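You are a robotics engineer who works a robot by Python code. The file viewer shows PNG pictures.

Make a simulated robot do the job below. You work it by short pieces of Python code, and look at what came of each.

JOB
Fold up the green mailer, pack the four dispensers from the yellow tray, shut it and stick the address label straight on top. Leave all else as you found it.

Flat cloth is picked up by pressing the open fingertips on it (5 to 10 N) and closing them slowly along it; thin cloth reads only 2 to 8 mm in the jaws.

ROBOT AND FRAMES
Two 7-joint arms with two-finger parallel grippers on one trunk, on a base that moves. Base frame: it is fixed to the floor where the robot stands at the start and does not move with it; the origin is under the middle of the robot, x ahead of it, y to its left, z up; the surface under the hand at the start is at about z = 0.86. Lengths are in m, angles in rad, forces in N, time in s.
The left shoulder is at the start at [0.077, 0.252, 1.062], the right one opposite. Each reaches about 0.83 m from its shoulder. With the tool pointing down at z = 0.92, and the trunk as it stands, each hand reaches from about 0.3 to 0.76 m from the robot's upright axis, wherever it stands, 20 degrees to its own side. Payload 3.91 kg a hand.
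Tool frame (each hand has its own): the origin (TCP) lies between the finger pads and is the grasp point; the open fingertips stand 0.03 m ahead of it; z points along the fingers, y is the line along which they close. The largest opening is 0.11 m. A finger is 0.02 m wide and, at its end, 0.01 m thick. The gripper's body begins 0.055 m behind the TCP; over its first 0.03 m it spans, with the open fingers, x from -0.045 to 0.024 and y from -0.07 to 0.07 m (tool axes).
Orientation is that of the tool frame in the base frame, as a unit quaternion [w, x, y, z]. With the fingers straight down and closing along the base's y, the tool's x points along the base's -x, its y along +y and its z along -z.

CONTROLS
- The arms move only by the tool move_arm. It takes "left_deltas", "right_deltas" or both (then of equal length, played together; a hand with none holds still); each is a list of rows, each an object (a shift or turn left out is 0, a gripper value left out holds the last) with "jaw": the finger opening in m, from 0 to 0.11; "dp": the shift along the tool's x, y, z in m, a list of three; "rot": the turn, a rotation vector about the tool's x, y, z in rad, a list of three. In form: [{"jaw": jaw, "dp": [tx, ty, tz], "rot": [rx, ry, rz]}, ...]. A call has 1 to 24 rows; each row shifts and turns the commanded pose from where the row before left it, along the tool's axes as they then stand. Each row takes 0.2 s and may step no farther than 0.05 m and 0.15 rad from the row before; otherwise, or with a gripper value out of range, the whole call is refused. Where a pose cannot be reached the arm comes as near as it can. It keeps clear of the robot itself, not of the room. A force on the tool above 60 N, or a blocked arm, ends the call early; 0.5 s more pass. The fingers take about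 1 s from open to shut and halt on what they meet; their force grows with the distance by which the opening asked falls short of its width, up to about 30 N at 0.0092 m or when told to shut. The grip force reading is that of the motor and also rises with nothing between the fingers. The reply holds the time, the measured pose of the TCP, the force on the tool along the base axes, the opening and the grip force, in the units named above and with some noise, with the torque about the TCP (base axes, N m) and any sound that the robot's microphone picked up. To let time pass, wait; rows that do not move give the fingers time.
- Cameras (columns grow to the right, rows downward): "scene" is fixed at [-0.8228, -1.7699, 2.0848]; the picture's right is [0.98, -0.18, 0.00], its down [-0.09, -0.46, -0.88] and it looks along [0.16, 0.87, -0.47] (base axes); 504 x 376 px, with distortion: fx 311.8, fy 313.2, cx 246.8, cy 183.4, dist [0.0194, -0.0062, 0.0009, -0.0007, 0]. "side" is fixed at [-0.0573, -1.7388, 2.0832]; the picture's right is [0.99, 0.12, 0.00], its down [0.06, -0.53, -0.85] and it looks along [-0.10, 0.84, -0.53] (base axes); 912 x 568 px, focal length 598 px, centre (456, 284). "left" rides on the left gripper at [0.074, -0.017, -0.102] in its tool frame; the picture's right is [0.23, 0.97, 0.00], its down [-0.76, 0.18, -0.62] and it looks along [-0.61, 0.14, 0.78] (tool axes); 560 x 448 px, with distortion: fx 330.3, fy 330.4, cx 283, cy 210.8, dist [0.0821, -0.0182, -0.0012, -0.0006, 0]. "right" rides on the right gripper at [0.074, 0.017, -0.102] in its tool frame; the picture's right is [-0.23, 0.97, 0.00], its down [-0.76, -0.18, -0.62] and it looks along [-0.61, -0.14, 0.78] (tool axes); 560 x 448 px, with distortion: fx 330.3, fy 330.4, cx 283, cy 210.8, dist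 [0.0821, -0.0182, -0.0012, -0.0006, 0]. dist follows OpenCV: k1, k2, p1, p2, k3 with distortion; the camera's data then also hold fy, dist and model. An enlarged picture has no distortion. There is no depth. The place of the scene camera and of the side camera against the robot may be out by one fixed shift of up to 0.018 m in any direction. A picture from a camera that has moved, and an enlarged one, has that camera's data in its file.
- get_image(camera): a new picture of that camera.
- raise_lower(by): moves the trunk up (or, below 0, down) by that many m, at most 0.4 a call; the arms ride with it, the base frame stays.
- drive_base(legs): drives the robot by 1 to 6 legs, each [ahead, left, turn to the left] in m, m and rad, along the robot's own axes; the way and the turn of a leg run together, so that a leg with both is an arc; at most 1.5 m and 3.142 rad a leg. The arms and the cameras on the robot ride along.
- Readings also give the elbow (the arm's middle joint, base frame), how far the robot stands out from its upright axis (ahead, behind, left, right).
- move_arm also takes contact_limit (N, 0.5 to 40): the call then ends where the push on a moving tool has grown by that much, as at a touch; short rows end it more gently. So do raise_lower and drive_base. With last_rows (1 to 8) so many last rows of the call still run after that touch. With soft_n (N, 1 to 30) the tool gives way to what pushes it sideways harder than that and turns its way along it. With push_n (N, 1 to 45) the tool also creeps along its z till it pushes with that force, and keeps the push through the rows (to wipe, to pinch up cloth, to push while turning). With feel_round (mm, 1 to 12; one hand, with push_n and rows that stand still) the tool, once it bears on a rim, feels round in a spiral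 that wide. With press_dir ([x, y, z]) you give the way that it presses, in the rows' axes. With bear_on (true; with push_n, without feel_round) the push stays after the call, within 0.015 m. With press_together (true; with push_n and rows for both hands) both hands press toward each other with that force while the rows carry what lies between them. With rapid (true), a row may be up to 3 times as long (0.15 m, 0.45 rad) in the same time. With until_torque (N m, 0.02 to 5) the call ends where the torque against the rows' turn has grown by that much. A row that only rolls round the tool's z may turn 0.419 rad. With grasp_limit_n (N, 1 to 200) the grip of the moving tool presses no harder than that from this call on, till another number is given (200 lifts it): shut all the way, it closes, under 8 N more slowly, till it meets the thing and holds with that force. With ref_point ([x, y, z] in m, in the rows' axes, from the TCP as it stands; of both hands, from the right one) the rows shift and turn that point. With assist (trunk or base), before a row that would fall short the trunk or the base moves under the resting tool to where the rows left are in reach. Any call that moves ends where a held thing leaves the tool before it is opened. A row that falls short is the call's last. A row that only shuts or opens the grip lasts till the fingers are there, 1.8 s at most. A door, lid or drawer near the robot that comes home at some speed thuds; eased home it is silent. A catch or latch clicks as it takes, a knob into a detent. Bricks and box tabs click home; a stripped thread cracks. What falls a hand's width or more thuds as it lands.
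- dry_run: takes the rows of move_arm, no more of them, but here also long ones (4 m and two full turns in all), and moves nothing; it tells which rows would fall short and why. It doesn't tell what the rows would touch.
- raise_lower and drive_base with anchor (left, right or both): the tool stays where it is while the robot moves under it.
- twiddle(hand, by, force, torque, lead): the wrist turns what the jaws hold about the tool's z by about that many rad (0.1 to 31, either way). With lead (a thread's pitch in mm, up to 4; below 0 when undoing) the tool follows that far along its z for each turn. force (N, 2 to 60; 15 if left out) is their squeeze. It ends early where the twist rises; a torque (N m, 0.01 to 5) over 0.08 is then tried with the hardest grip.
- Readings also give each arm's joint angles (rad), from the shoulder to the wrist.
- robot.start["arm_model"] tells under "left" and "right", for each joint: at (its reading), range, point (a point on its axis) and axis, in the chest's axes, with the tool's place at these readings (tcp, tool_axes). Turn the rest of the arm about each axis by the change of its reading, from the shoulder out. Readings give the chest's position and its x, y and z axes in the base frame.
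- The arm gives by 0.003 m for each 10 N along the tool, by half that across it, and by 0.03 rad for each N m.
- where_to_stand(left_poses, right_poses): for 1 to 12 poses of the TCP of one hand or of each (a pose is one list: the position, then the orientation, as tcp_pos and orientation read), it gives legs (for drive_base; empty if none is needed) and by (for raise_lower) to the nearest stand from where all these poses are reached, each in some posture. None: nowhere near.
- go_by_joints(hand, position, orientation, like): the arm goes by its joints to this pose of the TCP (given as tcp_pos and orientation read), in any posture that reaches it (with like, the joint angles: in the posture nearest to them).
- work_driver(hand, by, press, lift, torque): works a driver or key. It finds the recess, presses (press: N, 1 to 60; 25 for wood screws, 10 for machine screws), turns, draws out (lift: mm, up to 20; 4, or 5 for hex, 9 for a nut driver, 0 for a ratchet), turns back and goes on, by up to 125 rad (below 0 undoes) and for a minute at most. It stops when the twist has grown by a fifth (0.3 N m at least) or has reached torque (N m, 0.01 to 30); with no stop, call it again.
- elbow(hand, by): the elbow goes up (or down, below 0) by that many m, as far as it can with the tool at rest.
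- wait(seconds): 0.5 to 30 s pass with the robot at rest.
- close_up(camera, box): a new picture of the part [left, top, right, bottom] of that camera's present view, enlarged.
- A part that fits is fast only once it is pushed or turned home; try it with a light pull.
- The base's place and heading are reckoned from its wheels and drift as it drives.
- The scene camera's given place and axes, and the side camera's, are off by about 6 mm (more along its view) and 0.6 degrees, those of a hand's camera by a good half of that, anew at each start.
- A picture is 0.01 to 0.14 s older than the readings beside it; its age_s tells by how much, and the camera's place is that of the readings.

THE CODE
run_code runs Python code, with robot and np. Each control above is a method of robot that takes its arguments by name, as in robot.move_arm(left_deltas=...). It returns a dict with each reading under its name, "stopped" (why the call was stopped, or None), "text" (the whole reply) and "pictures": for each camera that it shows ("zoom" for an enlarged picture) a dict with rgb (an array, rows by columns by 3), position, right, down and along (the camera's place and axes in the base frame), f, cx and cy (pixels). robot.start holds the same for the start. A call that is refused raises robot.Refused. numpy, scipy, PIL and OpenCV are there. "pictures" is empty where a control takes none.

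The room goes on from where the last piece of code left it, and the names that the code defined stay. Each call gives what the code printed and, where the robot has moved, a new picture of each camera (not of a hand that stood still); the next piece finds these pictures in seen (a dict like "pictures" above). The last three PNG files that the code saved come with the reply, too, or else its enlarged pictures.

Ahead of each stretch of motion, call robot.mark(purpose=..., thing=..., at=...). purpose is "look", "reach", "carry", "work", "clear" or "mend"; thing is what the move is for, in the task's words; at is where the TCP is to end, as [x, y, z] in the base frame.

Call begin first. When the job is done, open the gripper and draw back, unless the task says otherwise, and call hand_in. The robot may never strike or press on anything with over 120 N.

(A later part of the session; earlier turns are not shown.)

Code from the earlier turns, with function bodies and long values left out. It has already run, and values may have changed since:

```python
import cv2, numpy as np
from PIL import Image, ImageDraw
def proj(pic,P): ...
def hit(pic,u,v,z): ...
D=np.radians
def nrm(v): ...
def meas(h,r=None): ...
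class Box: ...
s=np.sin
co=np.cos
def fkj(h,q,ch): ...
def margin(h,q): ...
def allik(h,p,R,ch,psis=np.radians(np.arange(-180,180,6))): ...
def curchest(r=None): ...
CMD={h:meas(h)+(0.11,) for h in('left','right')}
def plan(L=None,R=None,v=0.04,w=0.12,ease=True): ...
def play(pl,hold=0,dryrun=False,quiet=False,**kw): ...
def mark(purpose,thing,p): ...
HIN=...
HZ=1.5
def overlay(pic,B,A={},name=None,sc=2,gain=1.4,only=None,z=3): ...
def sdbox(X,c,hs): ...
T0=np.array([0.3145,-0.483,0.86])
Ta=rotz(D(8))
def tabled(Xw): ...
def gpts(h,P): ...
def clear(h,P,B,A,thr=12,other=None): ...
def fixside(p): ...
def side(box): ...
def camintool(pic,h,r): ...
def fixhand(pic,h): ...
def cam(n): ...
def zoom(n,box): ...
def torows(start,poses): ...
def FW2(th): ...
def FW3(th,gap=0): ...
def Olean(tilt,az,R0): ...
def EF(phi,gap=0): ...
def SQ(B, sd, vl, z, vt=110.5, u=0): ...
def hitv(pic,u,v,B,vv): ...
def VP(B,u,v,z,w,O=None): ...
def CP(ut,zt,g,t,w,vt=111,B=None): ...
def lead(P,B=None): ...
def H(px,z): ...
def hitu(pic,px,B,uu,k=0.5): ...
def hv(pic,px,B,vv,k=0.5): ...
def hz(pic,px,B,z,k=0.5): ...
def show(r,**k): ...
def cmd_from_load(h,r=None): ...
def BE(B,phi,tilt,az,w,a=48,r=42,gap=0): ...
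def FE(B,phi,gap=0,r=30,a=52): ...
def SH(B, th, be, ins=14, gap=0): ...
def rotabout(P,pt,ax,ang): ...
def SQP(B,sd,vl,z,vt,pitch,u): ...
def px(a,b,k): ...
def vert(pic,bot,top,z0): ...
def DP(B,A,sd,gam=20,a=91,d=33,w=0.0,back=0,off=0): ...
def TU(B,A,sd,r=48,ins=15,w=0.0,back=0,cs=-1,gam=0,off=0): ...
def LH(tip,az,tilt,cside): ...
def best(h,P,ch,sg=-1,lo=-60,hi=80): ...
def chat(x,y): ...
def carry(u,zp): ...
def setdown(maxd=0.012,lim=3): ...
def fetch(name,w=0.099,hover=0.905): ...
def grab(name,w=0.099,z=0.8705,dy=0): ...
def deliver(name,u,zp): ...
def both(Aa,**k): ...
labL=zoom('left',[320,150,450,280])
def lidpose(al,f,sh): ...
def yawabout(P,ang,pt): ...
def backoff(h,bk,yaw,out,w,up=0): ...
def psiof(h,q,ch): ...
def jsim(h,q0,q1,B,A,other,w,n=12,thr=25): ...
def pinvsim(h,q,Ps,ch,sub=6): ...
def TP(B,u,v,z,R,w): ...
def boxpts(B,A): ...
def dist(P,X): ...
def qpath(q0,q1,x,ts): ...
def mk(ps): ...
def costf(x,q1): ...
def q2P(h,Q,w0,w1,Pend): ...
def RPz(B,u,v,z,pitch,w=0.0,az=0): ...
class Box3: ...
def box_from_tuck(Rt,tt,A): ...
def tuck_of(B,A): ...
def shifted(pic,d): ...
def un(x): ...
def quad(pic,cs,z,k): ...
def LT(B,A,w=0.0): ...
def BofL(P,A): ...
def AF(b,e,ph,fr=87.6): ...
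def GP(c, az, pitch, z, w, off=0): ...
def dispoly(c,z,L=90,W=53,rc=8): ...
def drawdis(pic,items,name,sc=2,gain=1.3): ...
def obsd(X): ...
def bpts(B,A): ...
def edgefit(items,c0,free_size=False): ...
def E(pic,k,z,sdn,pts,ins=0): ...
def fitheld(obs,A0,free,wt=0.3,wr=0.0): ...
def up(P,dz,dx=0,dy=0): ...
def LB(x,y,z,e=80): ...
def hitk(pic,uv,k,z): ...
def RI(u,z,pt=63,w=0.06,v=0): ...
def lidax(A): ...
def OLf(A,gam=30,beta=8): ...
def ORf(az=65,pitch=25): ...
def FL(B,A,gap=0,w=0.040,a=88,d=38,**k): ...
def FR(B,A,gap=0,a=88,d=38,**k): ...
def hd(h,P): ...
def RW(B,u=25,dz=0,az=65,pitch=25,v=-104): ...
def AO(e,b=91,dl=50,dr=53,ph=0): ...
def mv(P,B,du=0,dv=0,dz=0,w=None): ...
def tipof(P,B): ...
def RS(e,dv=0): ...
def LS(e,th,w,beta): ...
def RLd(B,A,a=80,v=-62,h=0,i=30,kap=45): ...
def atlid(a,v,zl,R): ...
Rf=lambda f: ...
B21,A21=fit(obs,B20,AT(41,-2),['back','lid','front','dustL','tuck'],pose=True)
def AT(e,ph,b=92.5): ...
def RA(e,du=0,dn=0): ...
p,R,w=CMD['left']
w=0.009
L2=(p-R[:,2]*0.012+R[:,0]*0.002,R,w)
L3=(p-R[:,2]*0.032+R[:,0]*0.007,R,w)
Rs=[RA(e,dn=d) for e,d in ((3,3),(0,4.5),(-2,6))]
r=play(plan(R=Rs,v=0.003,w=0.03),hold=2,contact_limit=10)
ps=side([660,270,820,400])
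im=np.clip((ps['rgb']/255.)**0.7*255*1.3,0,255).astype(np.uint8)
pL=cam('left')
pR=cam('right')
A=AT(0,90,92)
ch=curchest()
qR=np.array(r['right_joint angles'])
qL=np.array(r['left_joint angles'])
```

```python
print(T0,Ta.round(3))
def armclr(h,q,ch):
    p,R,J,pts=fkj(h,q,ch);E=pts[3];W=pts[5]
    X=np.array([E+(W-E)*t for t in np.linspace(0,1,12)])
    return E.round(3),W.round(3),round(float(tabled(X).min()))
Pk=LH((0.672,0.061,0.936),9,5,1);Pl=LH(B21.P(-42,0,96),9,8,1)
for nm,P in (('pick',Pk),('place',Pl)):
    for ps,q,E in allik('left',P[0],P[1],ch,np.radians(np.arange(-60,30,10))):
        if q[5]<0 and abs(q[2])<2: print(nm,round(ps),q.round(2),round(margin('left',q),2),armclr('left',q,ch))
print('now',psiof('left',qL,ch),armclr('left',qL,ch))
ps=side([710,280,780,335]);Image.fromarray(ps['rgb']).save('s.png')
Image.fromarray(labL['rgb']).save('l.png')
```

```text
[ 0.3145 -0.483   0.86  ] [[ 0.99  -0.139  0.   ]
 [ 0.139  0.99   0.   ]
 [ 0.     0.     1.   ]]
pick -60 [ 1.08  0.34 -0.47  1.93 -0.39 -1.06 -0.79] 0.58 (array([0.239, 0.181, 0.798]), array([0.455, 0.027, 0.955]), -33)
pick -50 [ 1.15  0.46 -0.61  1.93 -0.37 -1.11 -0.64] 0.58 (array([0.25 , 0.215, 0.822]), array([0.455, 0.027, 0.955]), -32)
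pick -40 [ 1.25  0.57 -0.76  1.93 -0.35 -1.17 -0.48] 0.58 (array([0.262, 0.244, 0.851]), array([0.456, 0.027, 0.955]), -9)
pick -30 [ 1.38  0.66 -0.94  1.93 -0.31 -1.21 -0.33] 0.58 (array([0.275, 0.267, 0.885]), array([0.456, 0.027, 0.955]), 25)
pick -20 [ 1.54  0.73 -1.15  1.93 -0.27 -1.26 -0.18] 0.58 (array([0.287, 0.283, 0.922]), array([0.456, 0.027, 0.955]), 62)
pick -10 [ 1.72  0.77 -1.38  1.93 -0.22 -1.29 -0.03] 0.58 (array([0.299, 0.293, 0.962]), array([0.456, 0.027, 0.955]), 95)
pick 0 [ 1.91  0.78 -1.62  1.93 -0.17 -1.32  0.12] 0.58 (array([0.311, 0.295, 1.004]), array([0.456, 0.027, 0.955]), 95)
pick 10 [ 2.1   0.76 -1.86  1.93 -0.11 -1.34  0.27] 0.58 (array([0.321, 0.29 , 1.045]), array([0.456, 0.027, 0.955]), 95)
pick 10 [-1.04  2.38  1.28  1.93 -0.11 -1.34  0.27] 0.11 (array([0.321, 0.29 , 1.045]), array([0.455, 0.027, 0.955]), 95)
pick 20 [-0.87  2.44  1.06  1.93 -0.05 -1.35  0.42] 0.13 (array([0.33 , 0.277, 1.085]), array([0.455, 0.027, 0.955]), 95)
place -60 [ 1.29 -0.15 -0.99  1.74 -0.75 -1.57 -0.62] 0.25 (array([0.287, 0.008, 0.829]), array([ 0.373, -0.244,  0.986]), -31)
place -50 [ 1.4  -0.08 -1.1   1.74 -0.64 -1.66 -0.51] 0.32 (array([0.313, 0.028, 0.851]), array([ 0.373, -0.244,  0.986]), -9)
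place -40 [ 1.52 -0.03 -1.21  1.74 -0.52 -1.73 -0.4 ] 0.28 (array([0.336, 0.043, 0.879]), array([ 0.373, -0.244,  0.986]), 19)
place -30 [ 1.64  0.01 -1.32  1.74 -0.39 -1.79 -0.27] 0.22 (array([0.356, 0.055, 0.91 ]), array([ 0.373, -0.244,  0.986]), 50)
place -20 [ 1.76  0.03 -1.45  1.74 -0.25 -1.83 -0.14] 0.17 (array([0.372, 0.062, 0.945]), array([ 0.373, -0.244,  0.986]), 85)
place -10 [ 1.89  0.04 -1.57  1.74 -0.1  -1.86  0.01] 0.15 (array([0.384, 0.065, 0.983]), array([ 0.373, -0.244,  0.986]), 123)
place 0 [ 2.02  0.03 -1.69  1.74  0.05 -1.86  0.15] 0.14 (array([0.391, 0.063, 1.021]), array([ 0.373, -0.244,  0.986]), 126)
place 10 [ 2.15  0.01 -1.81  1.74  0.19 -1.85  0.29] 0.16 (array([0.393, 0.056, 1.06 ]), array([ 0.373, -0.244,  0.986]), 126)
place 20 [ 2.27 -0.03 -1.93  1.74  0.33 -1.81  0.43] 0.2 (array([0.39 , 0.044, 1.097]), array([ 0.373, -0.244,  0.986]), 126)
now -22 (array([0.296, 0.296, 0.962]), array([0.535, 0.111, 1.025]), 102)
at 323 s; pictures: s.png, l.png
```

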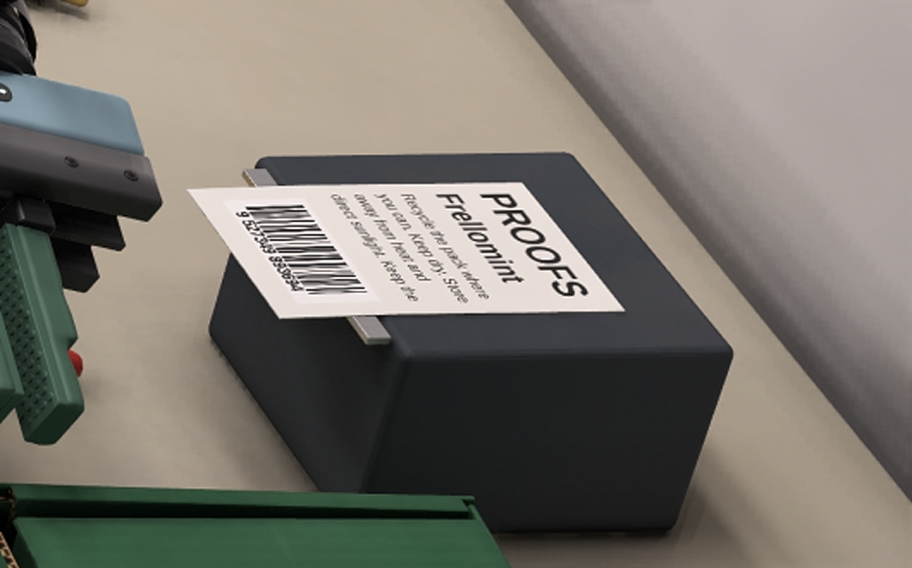

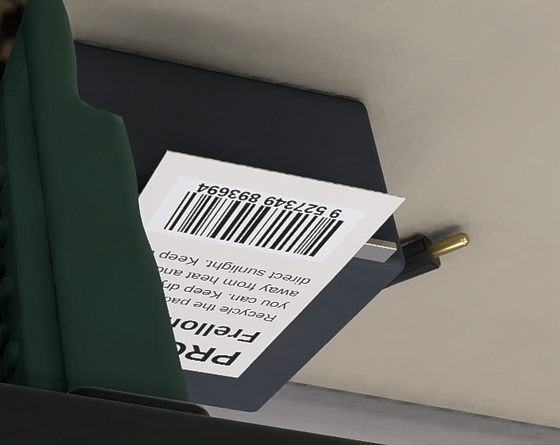

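```python
pS=fixside(robot.get_image(camera='side')['pictures']['side']);Cs=pS['position']
def hidden(P,q,T):
    _,_,_,pts=fkj('right',q,ch);E,W=pts[3],pts[5]
    S=[(E+(W-E)*t,0.055) for t in np.linspace(0,1,10)]+[(W+(P[0]-W)*t,0.045) for t in np.linspace(0,0.5,5)]
    S+=[(x,0.008) for x in np.vstack(list(gpts('right',P).values()))[::3]]
    C=np.array([a for a,b in S]);rad=np.array([b for a,b in S]);out=[]
    for X in T:
        d=nrm(Cs-X);out.append((np.linalg.norm(np.cross(C-X,d),axis=1)-rad).min()*1000)
    return np.round(out)
T=[B21.P(u,v,84) for u,v in ((-54,-38),(60,-38),(-54,38),(60,38),(-67,-97),(73,-97))]
for u,v,z,pitch,az in ((30,-85,110,35,60),(35,-120,105,35,60),(40,-125,105,30,70),(50,-130,105,35,75),(40,-140,105,40,75),(60,-120,105,40,80)):
    P=RPz(B21,u,v,z,pitch,0,az);q=pinvsim('right',qR,[P],ch,sub=20)[-1]
    print((u,v,z,pitch,az),q.round(2),round(margin('right',q),2),hidden(P,q,T),clear('right',P,B21,AT(0,90,92),thr=30))
# label corners from the side zoom
lab=[hit(ps,u,v,0.9358) for u,v in ((187,190),(280,318),(624,310),(522,182))]
lab=np.array(lab);print(lab.round(4));print([round(1000*np.linalg.norm(lab[i]-lab[(i+1)%4]),1) for i in range(4)],np.degrees(np.arctan2(*(lab[2]+lab[3]-lab[0]-lab[1])[[1,0]])))
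print('lip',[hit(ps,u,v,0.934).round(4) for u,v in ((243,171),(366,341),(390,341))])
```

```text
(30, -85, 110, 35, 60) [ 1.97  0.65 -1.19  1.32  1.9  -1.   -0.65] 0.96 [  0. -43.  45.  -3. -32. -24.] f+/lid 17, f-/lid 17, f+/dustR 19, f-/dustR 17, f+/earBR 27, f-/earBR 24, f+/outR 22, f-/outR 18, f+/stripR 18, f-/stripR 15, f+/inR 18, f-/inR 15
(35, -120, 105, 35, 60) [ 1.96  0.67 -1.16  1.25  1.95 -1.05 -0.75] 0.91 [ 21. -13.  65.   9. -11. -48.] f+/lid 25, f-/lid 29, f+/dustR 25, f-/dustR 29, f+/earBR 25, f-/earBR 27, f+/outR 15, f-/outR 19, f+/stripR 15, f-/stripR 19, f+/inR 20, f-/inR 24
(40, -125, 105, 30, 70) [ 1.93  0.58 -1.08  1.    2.11 -1.22 -1.07] 0.75 [ 43.  -5.  86.  26.  10. -23.] f+/lid 30, f+/earBR 28, f+/outR 20, f-/outR 23, f+/stripR 20, f-/stripR 23, f+/inR 26, f-/inR 29
(50, -130, 105, 35, 75) [ 2.03  0.46 -1.12  0.74  2.1  -1.4  -1.2 ] 0.61 [ 21.  -0.  64.  29. -11. -24.] f+/outR 26, f-/outR 28, f+/stripR 26, f-/stripR 28
(40, -140, 105, 40, 75) [ 2.05  0.49 -1.16  0.81  2.05 -1.41 -1.15] 0.59 [ 16.  -2.  58.  26. -17. -33.] 
(60, -120, 105, 40, 80) [ 2.14  0.24 -1.17  0.31  2.06 -1.57 -1.4 ] 0.28 [-30. -26.  11.  11. -43. -42.] f+/back 26, f-/back 25, f+/lid 28, f-/lid 30, f+/dustR 28, f-/dustR 30, f+/earBR 26, f-/earBR 27, f+/outR 19, f-/outR 21, f+/stripR 19, f-/stripR 21, f+/inR 24, f-/inR 25
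[[0.6468 0.0923 0.9358]
 [0.6585 0.0179 0.9358]
 [0.7709 0.0367 0.9358]
 [0.7598 0.1115 0.9358]]
[np.float64(75.4), np.float64(114.0), np.float64(75.6), np.float64(114.6)] 9.574881884111685
lip [array([0.6695, 0.1096, 0.934 ]), array([0.6839, 0.0105, 0.934 ]), array([0.6916, 0.0115, 0.934 ])]
at 323 s; pictures: none, as the robot has not moved
```

```python
LY=9.3;eL=np.array([co(D(LY)),s(D(LY)),0]);nL=np.array([-s(D(LY)),co(D(LY)),0])
E0L=np.array([0.656,0.057,0.9358])
def LP(d,dz=0,w=0.022,az=6,tilt=3.5,lat=-4):
    P=LH(E0L+eL*d/1000+nL*lat/1000+np.array([0,0,dz/1000]),az,tilt,1);return (P[0],P[1],w)
Ppre=LP(-28,dz=8,tilt=7)
OBS=[('redplug',np.array([0.61,0.087,0.872]),np.array([30,14,13.])),('blue',np.array([0.35,0.14,0.872]),np.array([30,30,13.])),('tray',np.array([0.512,0.262,0.878]),np.array([95,122,20.]))]
def envclr(h,P,q):
    X=np.vstack(list(gpts(h,P).values()));_,_,_,pts=fkj(h,q,ch);E,W=pts[3],pts[5]
    F=np.array([E+(W-E)*t for t in np.linspace(0,1,12)])
    o={n:round(min(sdbox((X-c)*1000,np.zeros(3),hs).min(),sdbox((F-c)*1000,np.zeros(3),hs).min()-50)) for n,c,hs in OBS}
    o['hold']=hd(h,P);o['table']=round(min(tabled(X).min(),tabled(F).min()-50));return o
sol=[x for x in allik('left',Ppre[0],Ppre[1],ch,np.radians([-14])) if x[1][5]<0 and abs(x[1][2])<2][0];q1=sol[1];print(q1.round(2))
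ts=np.linspace(0,1,15)
x=np.zeros(14)
Q=qpath(qL,q1,x,ts);PsL=q2P('left',Q,0.009,0.022,Ppre)
Qs=pinvsim('left',qL,PsL,ch)
A0=AT(-2,88,92)
for P,q in zip(PsL,Qs): print((P[0]+P[1][:,2]*0.03).round(3),q.round(2),envclr('left',P,q),clear('left',P,B21,A0,thr=20))
```

```text
[ 1.63  0.82 -1.27  2.11 -0.18 -1.35 -0.13]
[ 0.56  -0.111  0.987] [ 1.64  0.77 -1.    1.68 -0.84  0.75 -0.71] {'redplug': 70, 'blue': 59, 'tray': 38, 'hold': 71, 'table': 45} 
[ 0.573 -0.117  1.003] [ 1.62  0.76 -0.99  1.72 -0.83  0.61 -0.63] {'redplug': 71, 'blue': 52, 'tray': 34, 'hold': 72, 'table': 39} 
[ 0.586 -0.119  1.017] [ 1.6   0.76 -0.99  1.75 -0.83  0.45 -0.55] {'redplug': 74, 'blue': 46, 'tray': 31, 'hold': 73, 'table': 36} 
[ 0.599 -0.117  1.029] [ 1.6   0.76 -1.01  1.78 -0.83  0.29 -0.46] {'redplug': 78, 'blue': 43, 'tray': 31, 'hold': 73, 'table': 35} 
[ 0.612 -0.111  1.037] [ 1.62  0.78 -1.07  1.82 -0.81  0.11 -0.37] {'redplug': 83, 'blue': 43, 'tray': 33, 'hold': 72, 'table': 40} 
[ 0.624 -0.101  1.041] [ 1.67  0.8  -1.15  1.85 -0.76 -0.07 -0.3 ] {'redplug': 84, 'blue': 47, 'tray': 36, 'hold': 69, 'table': 51} 
[ 0.635 -0.088  1.041] [ 1.71  0.81 -1.23  1.88 -0.66 -0.25 -0.27] {'redplug': 84, 'blue': 49, 'tray': 38, 'hold': 65, 'table': 59} 
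[ 0.644 -0.073  1.037] [ 1.72  0.82 -1.26  1.91 -0.56 -0.42 -0.27] {'redplug': 79, 'blue': 48, 'tray': 37, 'hold': 62, 'table': 59} 
[ 0.651 -0.056  1.028] [ 1.72  0.82 -1.27  1.95 -0.47 -0.57 -0.26] {'redplug': 73, 'blue': 45, 'tray': 35, 'hold': 62, 'table': 58} 
[ 0.654 -0.037  1.016] [ 1.7   0.82 -1.27  1.98 -0.4  -0.72 -0.25] {'redplug': 63, 'blue': 40, 'tray': 33, 'hold': 62, 'table': 55} 
[ 0.654 -0.017  1.001] [ 1.67  0.81 -1.26  2.01 -0.34 -0.88 -0.24] {'redplug': 53, 'blue': 35, 'tray': 31, 'hold': 47, 'table': 49} 
[0.65  0.005 0.983] [ 1.64  0.81 -1.24  2.04 -0.28 -1.03 -0.22] {'redplug': 40, 'blue': 29, 'tray': 30, 'hold': 31, 'table': 42} 
[0.642 0.027 0.964] [ 1.61  0.81 -1.23  2.08 -0.23 -1.18 -0.2 ] {'redplug': 34, 'blue': 24, 'tray': 31, 'hold': 26, 'table': 35} 
[0.629 0.049 0.944] [ 1.58  0.8  -1.21  2.11 -0.2  -1.34 -0.17] {'redplug': 37, 'blue': 18, 'tray': 19, 'hold': 36, 'table': 25}
at 323 s; pictures: none, as the robot has not moved
```

```python
q1=[x for x in allik('left',Ppre[0],Ppre[1],ch,np.radians([-6])) if x[1][5]<0 and abs(x[1][2])<2][0][1]
n=19;st=np.ones(n);st[[0,-1]]=0.4;st[[1,-2]]=0.8;ts=np.r_[0,np.cumsum(st)/st.sum()]
Q=qpath(qL,q1,np.zeros(14),ts);PsL=q2P('left',Q,0.009,0.022,Ppre)
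Qs=pinvsim('left',qL,PsL,ch);print(Qs[-1].round(2),envclr('left',PsL[-1],Qs[-1]))
RW=RPz(B21,40,-125,108,30,0,70)
pm,Rm=meas('right');R1=(pm+np.array([0,-0.004,0.016]),CMD['right'][1],0.0)
PR=plan(R=[R1,RW],v=0.012,w=0.05)['right'];print(len(PR))
PR=PR+[PR[-1]]*(n-len(PR))
rows=torows(CMD['left'][:2],PsL);print(max(np.linalg.norm(a['rot']) for a in rows),max(np.linalg.norm(a['dp']) for a in rows))
print([clear('right',P,B21,A0,thr=8) for P in PR[:8]])
print(play({'left':PsL,'right':PR},dryrun=True))
```

```text
[ 1.69  0.83 -1.35  2.11 -0.17 -1.36 -0.08] {'redplug': 37, 'blue': 32, 'tray': 19, 'hold': 36, 'table': 25}
12
0.12967194608194796 0.022157227154395023
['f+/lid 0, f-/lid 1', '', '', '', '', '', '', '']
every row is in reach
at 323 s; pictures: scene, side
```

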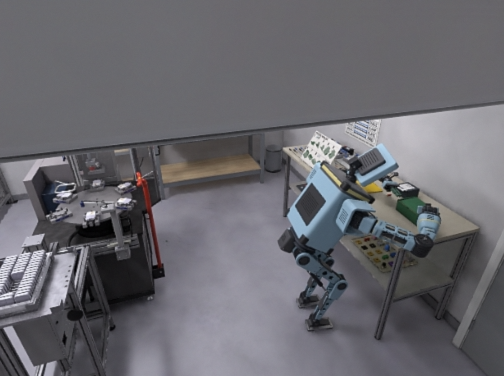

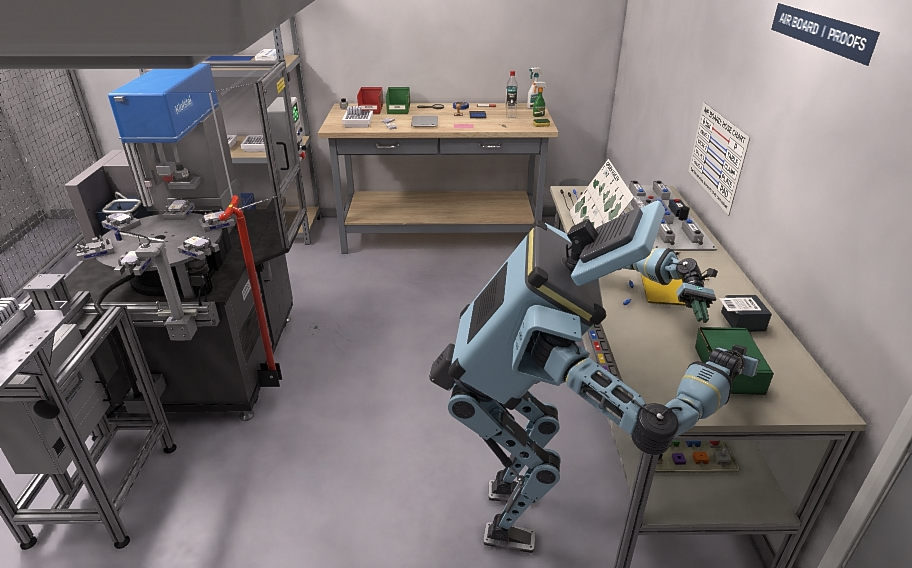

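```python
R1=(CMD['right'][0]+np.array([0,0,0.024]),CMD['right'][1],0.0)
PR=plan(R=[R1,RW],v=0.012,w=0.05)['right'];PR=PR+[PR[-1]]*(n-len(PR))
mark('reach','address label',Ppre[0])
r=play({'left':PsL,'right':PR})
ps=side([660,270,820,400]);psBox=ps
im=np.clip((ps['rgb']/255.)**0.7*255*1.3,0,255).astype(np.uint8);Image.fromarray(im).save('s.png')
pL=cam('left');pR=cam('right');pRw=pR
```

```text
t 327.0 stopped: None
  left [0.5994, 0.0456, 0.9482] [-0.9, 0.7, 0.0] [0.0, 0.02, -0.02] 0.0218 0.0 [1.703, 0.827, -1.358, 2.115, -0.171, -1.367, -0.08]
  right [0.6798, -0.3491, 0.9847] [0.1, -0.4, 1.2] [0.02, -0.01, 0.01] 0.0 3.8 [1.943, 0.585, -1.08, 1.007, 2.115, -1.218, -1.063]
  >> left joints allow a turn about the tool's z of: [3.84, -4.538] | right joints allow a turn about the tool's z of: [4.363, -1.92]
  err left [-0.   0.2  0.7] [ 0.1 -0.2  0.1]
  err right [ 1.  -0.2  2.2] [ 0.2 -0.2 -0.5]
at 327 s; pictures: scene, right, left, side, s.png
```

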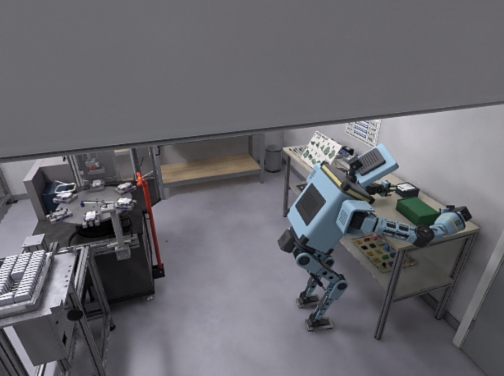

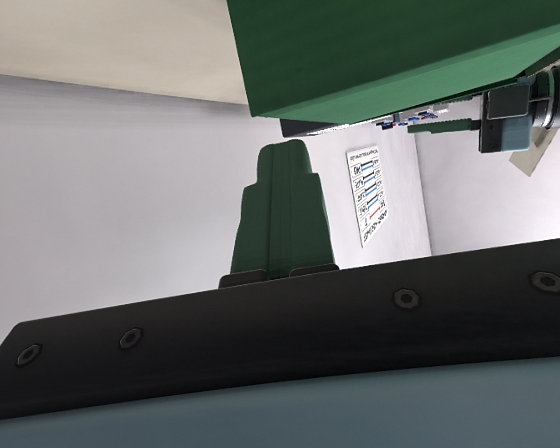

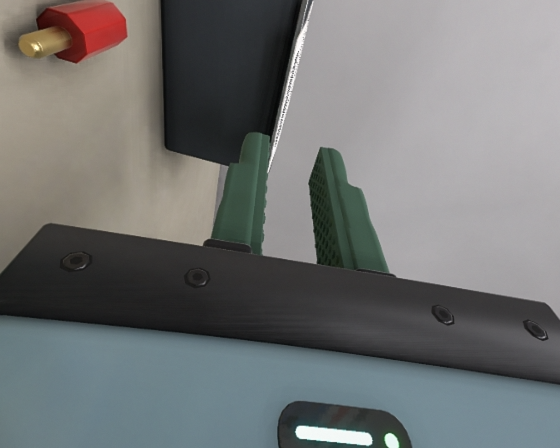

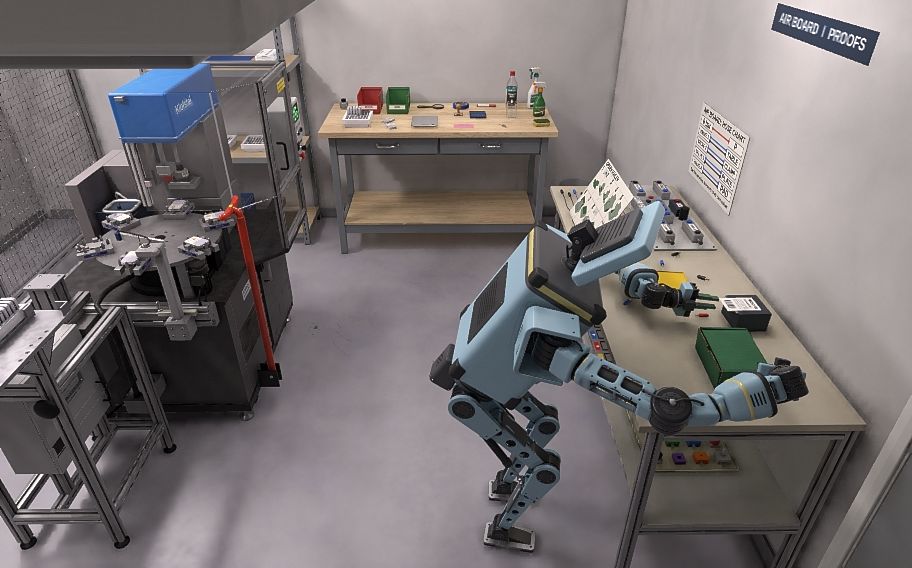

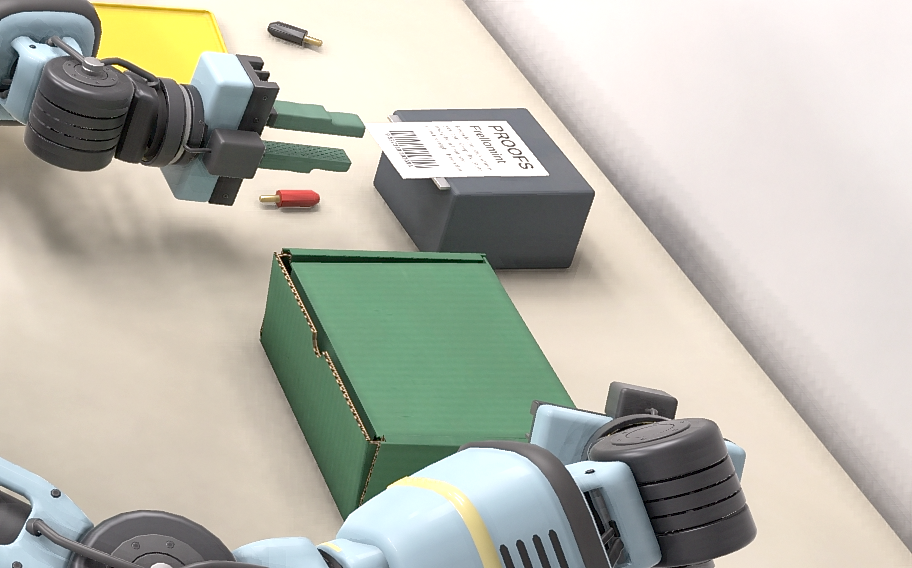

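```python
def draw(pic,polys,name,gain=1.3,gam=0.8,sc=1,pts=()):
    im=np.clip((pic['rgb']/255.)**gam*255*gain,0,255).astype(np.uint8);I=Image.fromarray(im).resize((int(im.shape[1]*sc),int(im.shape[0]*sc)),Image.BICUBIC);d=ImageDraw.Draw(I,'RGBA')
    for P,col in polys:
        P=list(P)
        for a,b in zip(P,P[1:]+P[:1]):
            uv=(proj(pic,np.array([a+(b-a)*t for t in np.linspace(0,1,9)]))+0.5)*sc-0.5
            for i in range(8):
                if np.abs(uv[i:i+2]).max()<4000:d.line([tuple(uv[i]),tuple(uv[i+1])],fill=col)
    I.save(name)
def tips(h,gap):
    p,R=meas(h);return [[p+R@np.array([x,sg*(gap/2+y),0.03]) for x,y in((-.01,0),(.01,0),(.01,.01),(-.01,.01))] for sg in(1,-1)]
RED=(255,0,0,200);BLU=(0,120,255,200)
off=np.array([0.0035,0.002,0])
ps=side([700,280,770,325]);psLab=ps
draw(ps,[([a-off for a in T],RED) for T in tips('left',0.0218)]+[(lab,BLU)],'s.png',gain=1.1)
pz=zoom('left',[200,0,400,200])
draw(pz,[(T,RED) for T in tips('left',0.0218)]+[(lab+off,BLU)],'l.png',sc=2,gain=1.1)
```

```text
at 327 s; pictures: s.png, l.png
```

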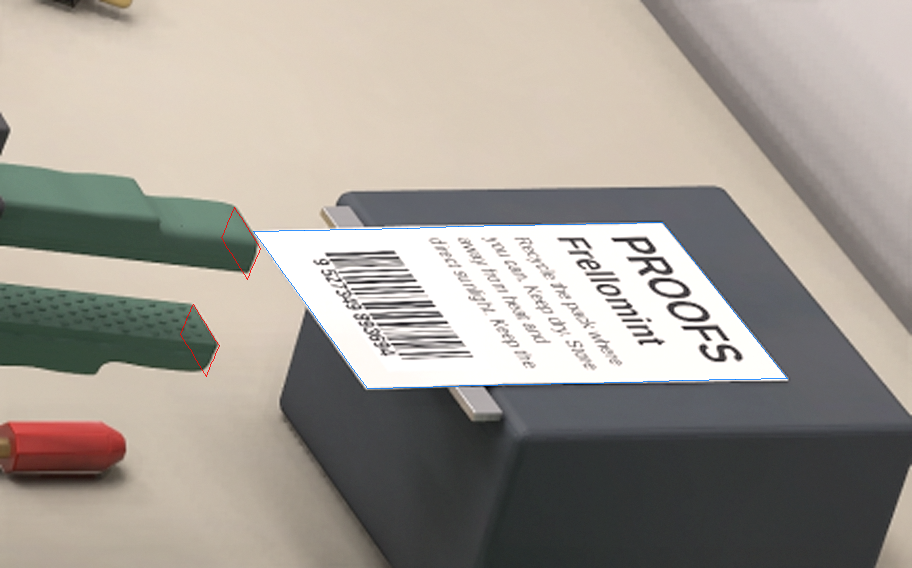

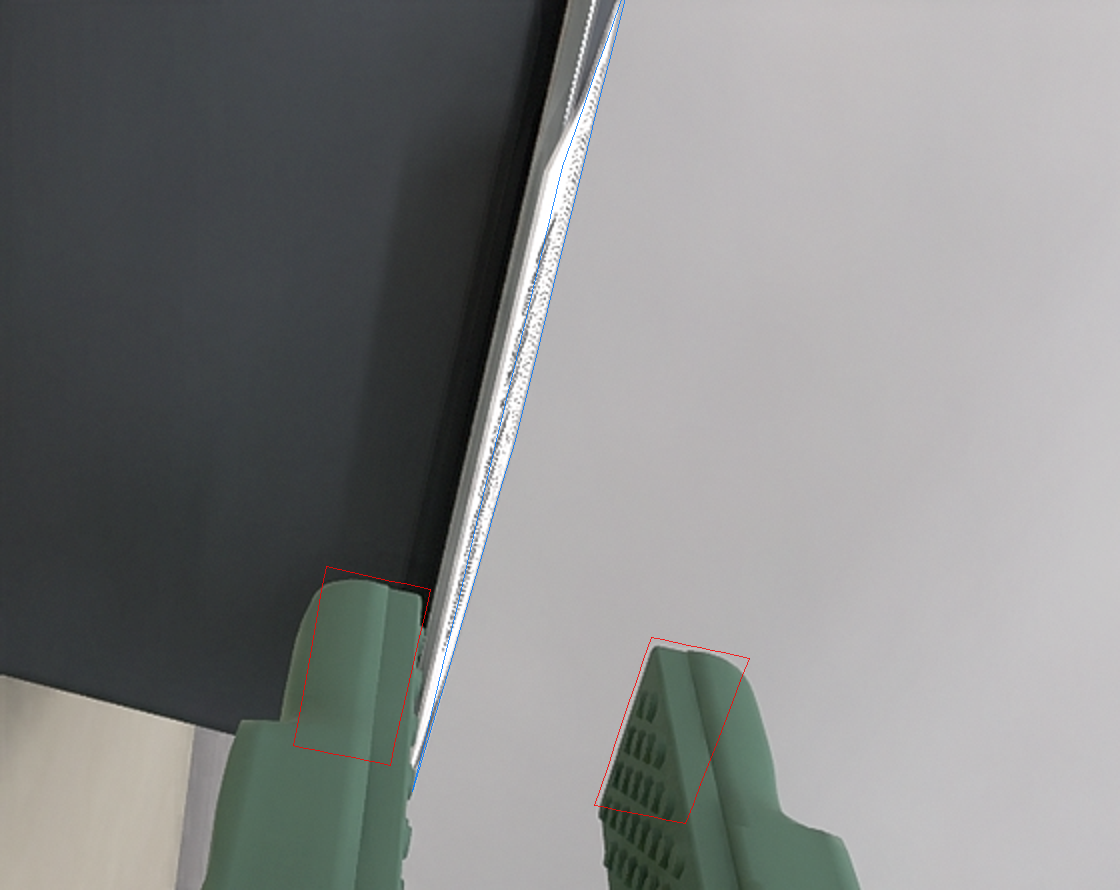

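```python
E0L=np.array([0.6565,0.0583,0.9346])
qL=np.array(r['left_joint angles']);ch=curchest()
for tl in (2,3,4):
    W=[LP(-10,dz=1.5,tilt=tl+1.5,w=0.02),LP(5,dz=0,tilt=tl,w=0.018),LP(17,dz=0,tilt=tl,w=0.018)]
    for P,q in zip(W,pinvsim('left',qL,W,ch)): print(tl,q.round(2),envclr('left',P,q))
print('red plug',[hit(ps,u,v,0.868).round(4)+off for u,v in ((125,446),(8,446))],[ (hit(psBox,u,v,0.868)+off).round(4) for u,v in ((260,199),(320,199))])
```

```text
2 [ 1.68  0.81 -1.37  2.03 -0.27 -1.3  -0.03] {'redplug': 25, 'blue': 17, 'tray': 3, 'hold': 17, 'table': 11}
2 [ 1.68  0.8  -1.38  1.97 -0.31 -1.25 -0.  ] {'redplug': 8, 'blue': 12, 'tray': -2, 'hold': 1, 'table': 8}
2 [ 1.69  0.78 -1.37  1.92 -0.3  -1.22 -0.  ] {'redplug': 1, 'blue': 13, 'tray': -2, 'hold': -11, 'table': 8}
3 [ 1.68  0.81 -1.37  2.03 -0.25 -1.3  -0.04] {'redplug': 26, 'blue': 20, 'tray': 5, 'hold': 17, 'table': 13}
3 [ 1.68  0.8  -1.37  1.97 -0.28 -1.25 -0.02] {'redplug': 9, 'blue': 15, 'tray': 0, 'hold': 2, 'table': 9}
3 [ 1.69  0.79 -1.37  1.93 -0.28 -1.22 -0.02] {'redplug': 1, 'blue': 16, 'tray': 0, 'hold': -10, 'table': 9}
4 [ 1.69  0.81 -1.37  2.04 -0.22 -1.3  -0.05] {'redplug': 27, 'blue': 23, 'tray': 7, 'hold': 17, 'table': 15}
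4 [ 1.69  0.8  -1.37  1.98 -0.25 -1.25 -0.03] {'redplug': 10, 'blue': 18, 'tray': 3, 'hold': 2, 'table': 11}
4 [ 1.7   0.79 -1.37  1.93 -0.25 -1.22 -0.03] {'redplug': 1, 'blue': 19, 'tray': 3, 'hold': -10, 'table': 11}
red plug [array([0.6291, 0.086 , 0.868 ]), array([0.5968, 0.0819, 0.868 ])] [array([0.5813, 0.0787, 0.868 ]), array([0.6292, 0.0848, 0.868 ])]
at 327 s; pictures: none, as the robot has not moved
```

```python
W=[LP(-10,dz=1.5,tilt=4.5,w=0.02,lat=-9),LP(5,dz=0,tilt=3,w=0.018,lat=-10),LP(17,dz=0,tilt=3,w=0.018,lat=-10)]
mark('reach','address label',W[-1][0])
r=play(plan(L=W,v=0.01,w=0.04),contact_limit=4)
ps=side([700,280,770,325])
draw(ps,[([a-off for a in T],RED) for T in tips('left',r['left_finger_gap'])]+[(lab,BLU)],'s.png',gain=1.1)
pz=zoom('left',[200,0,400,200])
draw(pz,[(T,RED) for T in tips('left',r['left_finger_gap'])],'l.png',sc=2,gain=1.1)
```

```text
t 329.4 stopped: None
  left [0.6448, 0.0481, 0.9358] [-0.3, -0.3, -0.1] [0.01, -0.03, -0.01] 0.0178 0.1 [1.71, 0.775, -1.386, 1.927, -0.272, -1.232, -0.01]
  right [0.6789, -0.3491, 0.9851] [-0.6, 0.1, 0.1] [-0.01, 0.04, -0.01] 0.0 3.9 [1.946, 0.586, -1.079, 1.009, 2.114, -1.22, -1.059]
  >> left joints allow a turn about the tool's z of: [3.84, -4.538]
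  err left [-0.3  0.1 -0.4] [ 0.1 -0.2 -0.2]
at 329 s; pictures: scene, left, side, s.png, l.png
```

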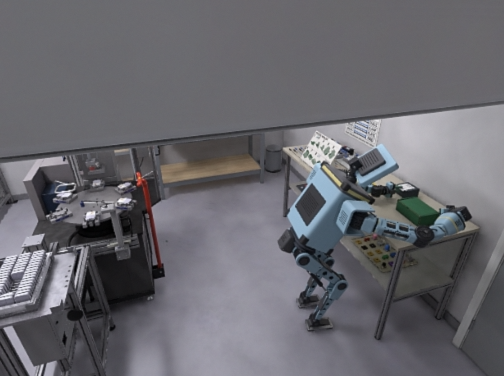

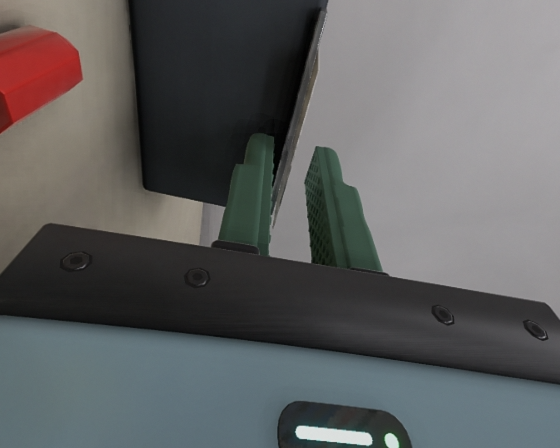

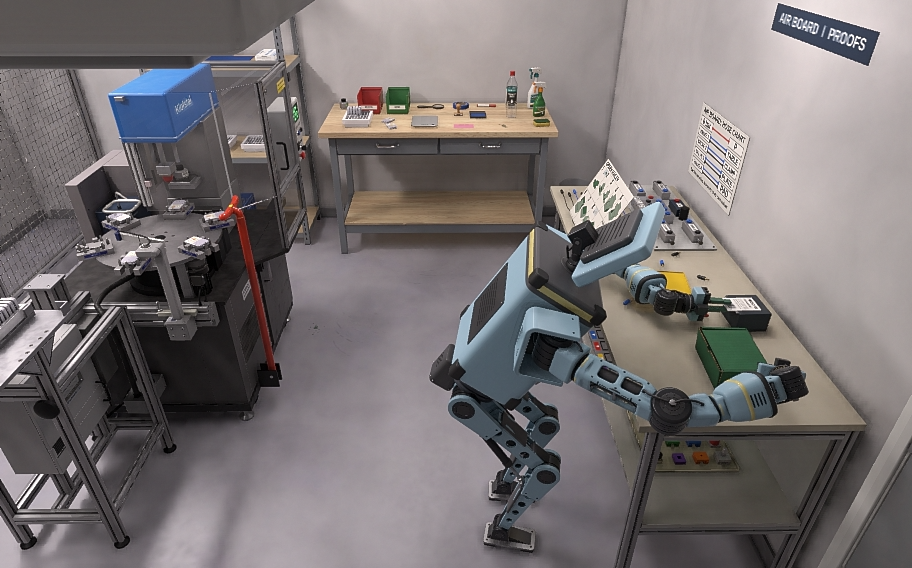

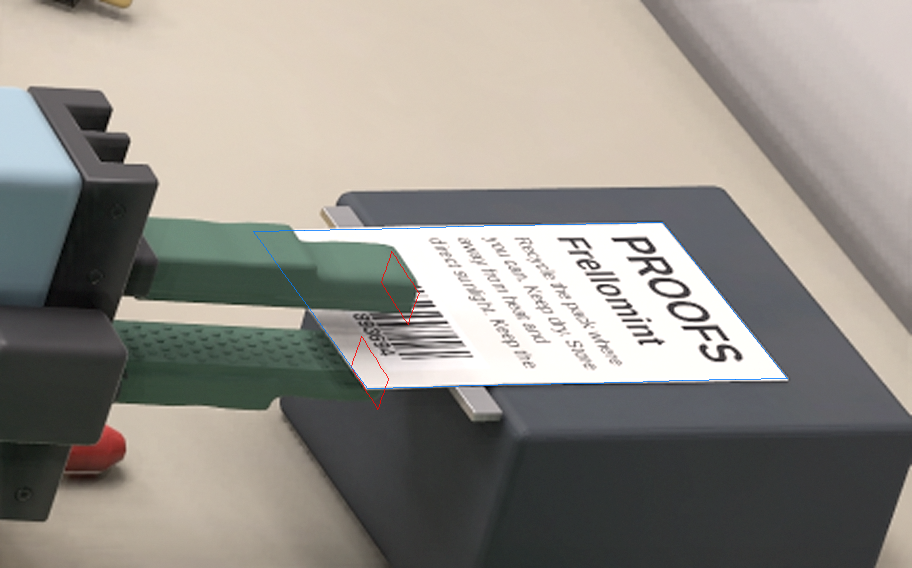

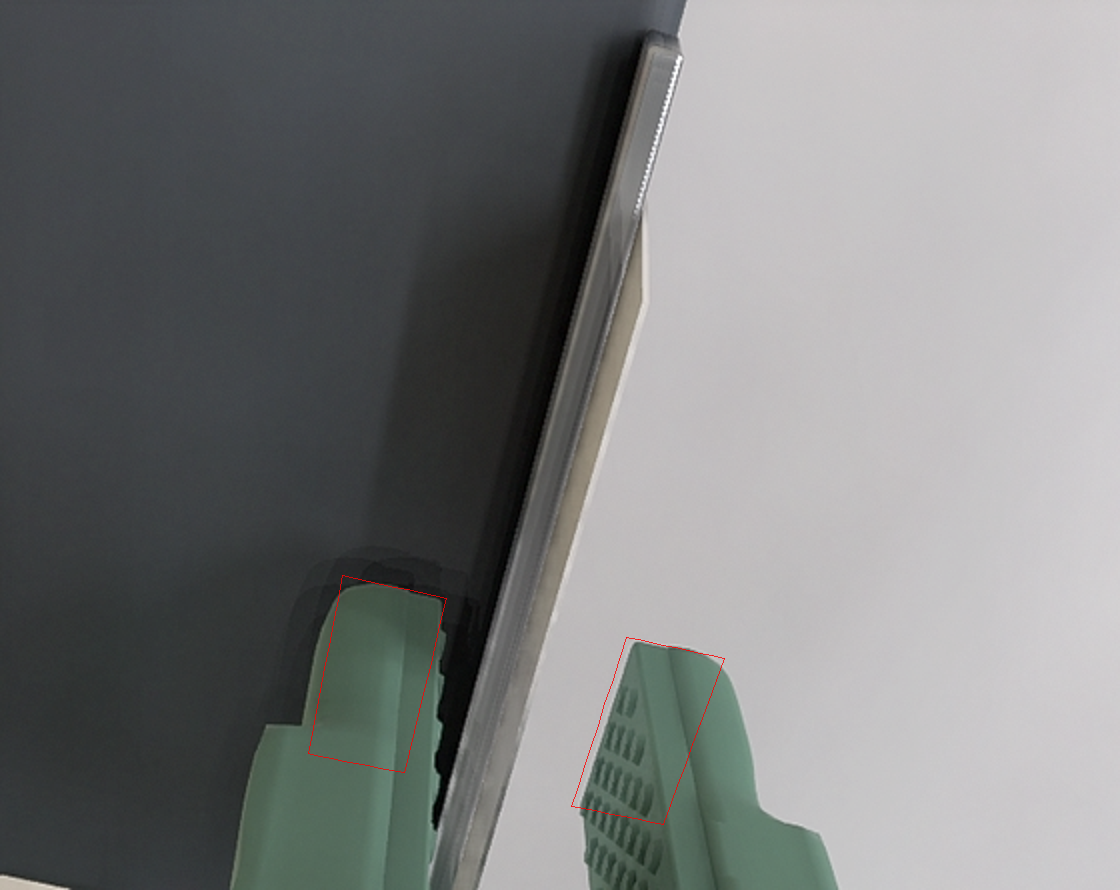

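```python
P=CMD['left'];Pc=(P[0],P[1],0.0)
r=play({'left':[Pc]*2},grasp_limit_n=20)
print(r['left_finger_gap'],r['left_gripper_force'])
ps=side([700,280,770,325])
draw(ps,[(lab,BLU)],'s0.png',gain=1.1)
W=[LP(14,dz=3,tilt=3,w=0.0,lat=-10),LP(6,dz=14,tilt=3,w=0.0,lat=-10)]
mark('carry','address label',W[-1][0])
r=play(plan(L=W,v=0.004,w=0.04),contact_limit=10)
ps=side([700,275,770,320])
draw(ps,[(lab,BLU)],'s.png',gain=1.1)
```

```text
t 330.4 stopped: None
  left [0.6447, 0.048, 0.9363] [0.3, 0.0, 0.8] [0.02, -0.05, 0.01] 0.0006 1.1 [1.71, 0.773, -1.384, 1.929, -0.274, -1.232, -0.01]
  right [0.6788, -0.3491, 0.9852] [-0.3, -0.6, 1.2] [0.01, 0.02, 0.01] 0.0 3.7 [1.946, 0.586, -1.079, 1.009, 2.114, -1.22, -1.059]
  >> left joints allow a turn about the tool's z of: [3.84, -4.538]
  err left [-0.4 -0.   0.1] [ 0.1 -0.2 -0.1]
0.0006 1.1
t 331.9 stopped: None
  left [0.633, 0.0466, 0.9511] [0.8, -0.2, 0.2] [0.01, -0.02, 0.03] 0.0002 29.9 [1.723, 0.789, -1.37, 1.983, -0.243, -1.265, -0.04]
  right [0.6788, -0.3491, 0.9852] [-0.4, -0.5, -0.4] [0.01, 0.03, -0.02] 0.0 3.7 [1.946, 0.586, -1.079, 1.009, 2.115, -1.22, -1.059]
  >> left joints allow a turn about the tool's z of: [3.84, -4.538]
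  err left [-1.2  0.3  0.9] [-0.1 -0.  -0.3]
at 332 s; pictures: scene, left, side, s0.png, s.png
```

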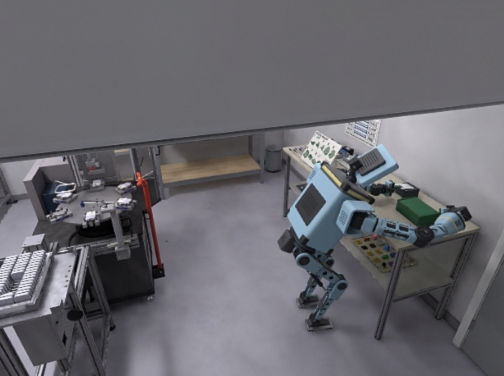

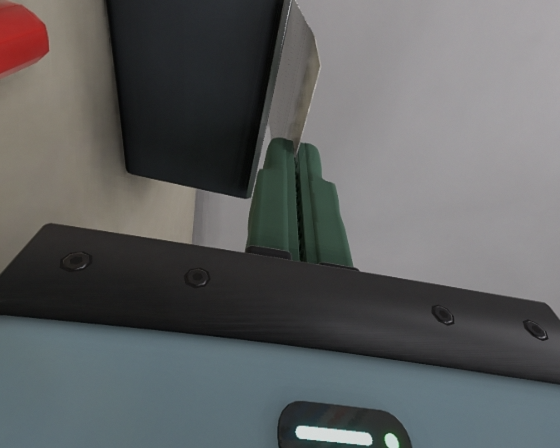

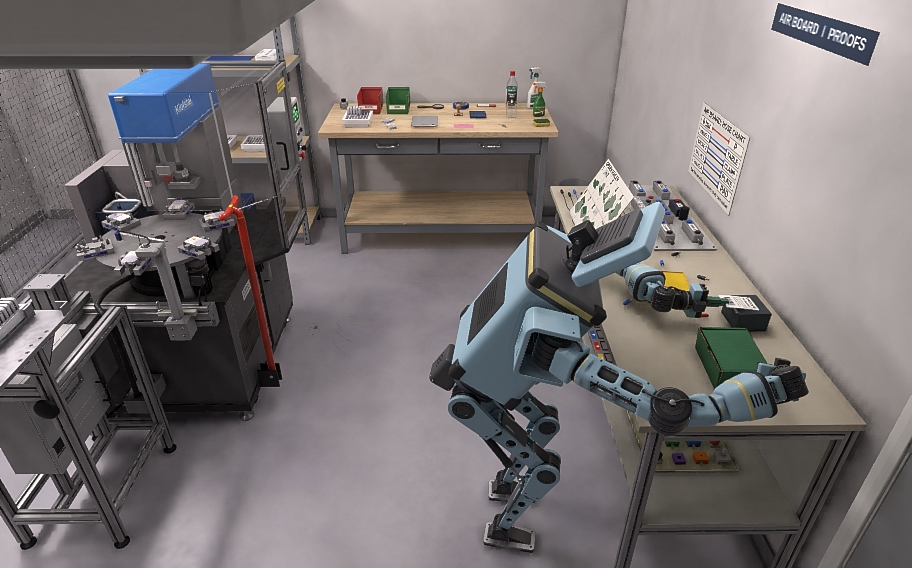

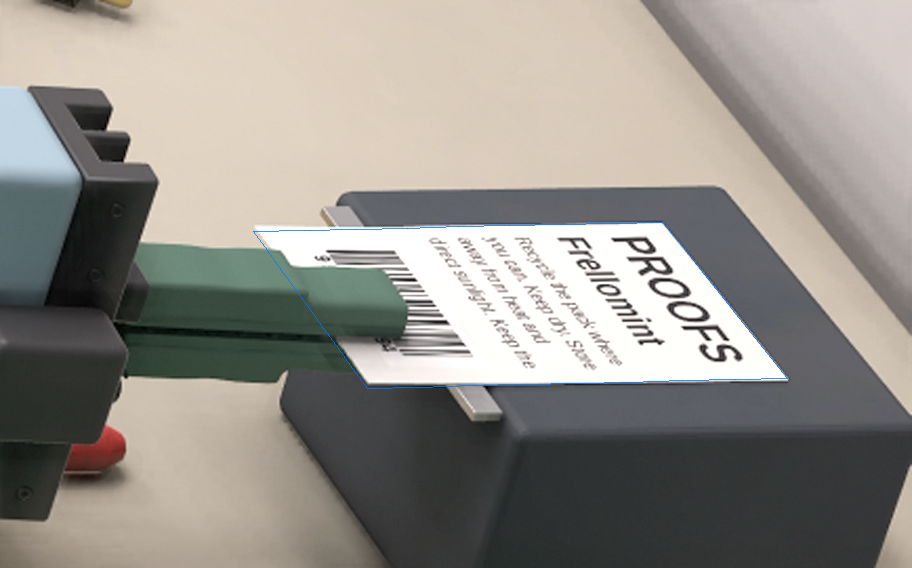

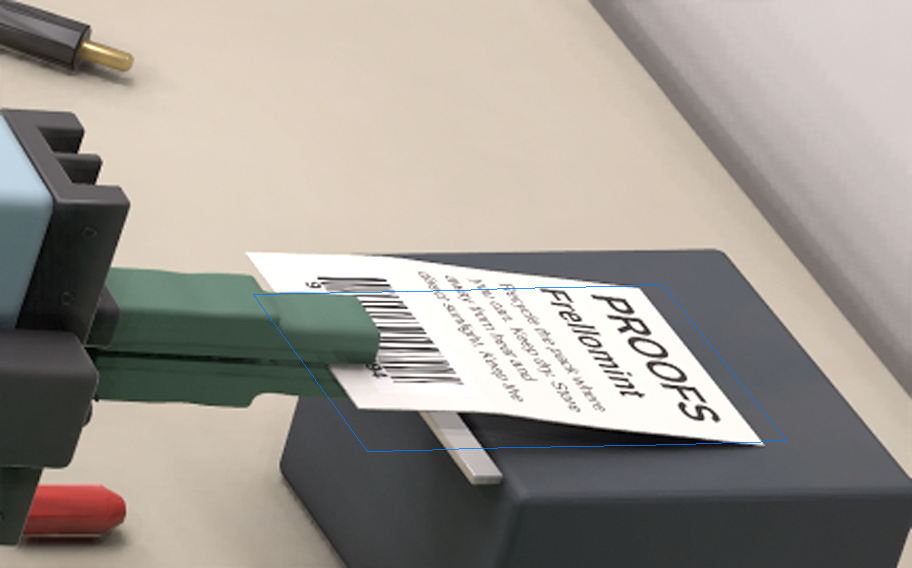

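```python
pb=side([690,322,780,392])
Bs=Box(B21.c-off,B21.yaw)
overlay(pb,Bs,AT(-2,88,92),'s.png',sc=1.5,gain=1.8,only=['lid','front','stripL','stripR'],z=0)
Image.fromarray(np.clip((pb['rgb']/255.)**0.7*255*1.5,0,255).astype(np.uint8)).resize((1368,852),Image.BICUBIC).save('s1.png')
pz=zoom('left',[200,0,400,200]);draw(pz,[],'l.png',sc=1.5,gain=1.1)
print(HIN['lid'],HIN['tuck'],HZ)
```

```text
('back', (155, 0), (0, -1, 0)) ('lid', (294, 0), (0, -1, 0)) 1.5
at 332 s; pictures: s.png, s1.png, l.png
```

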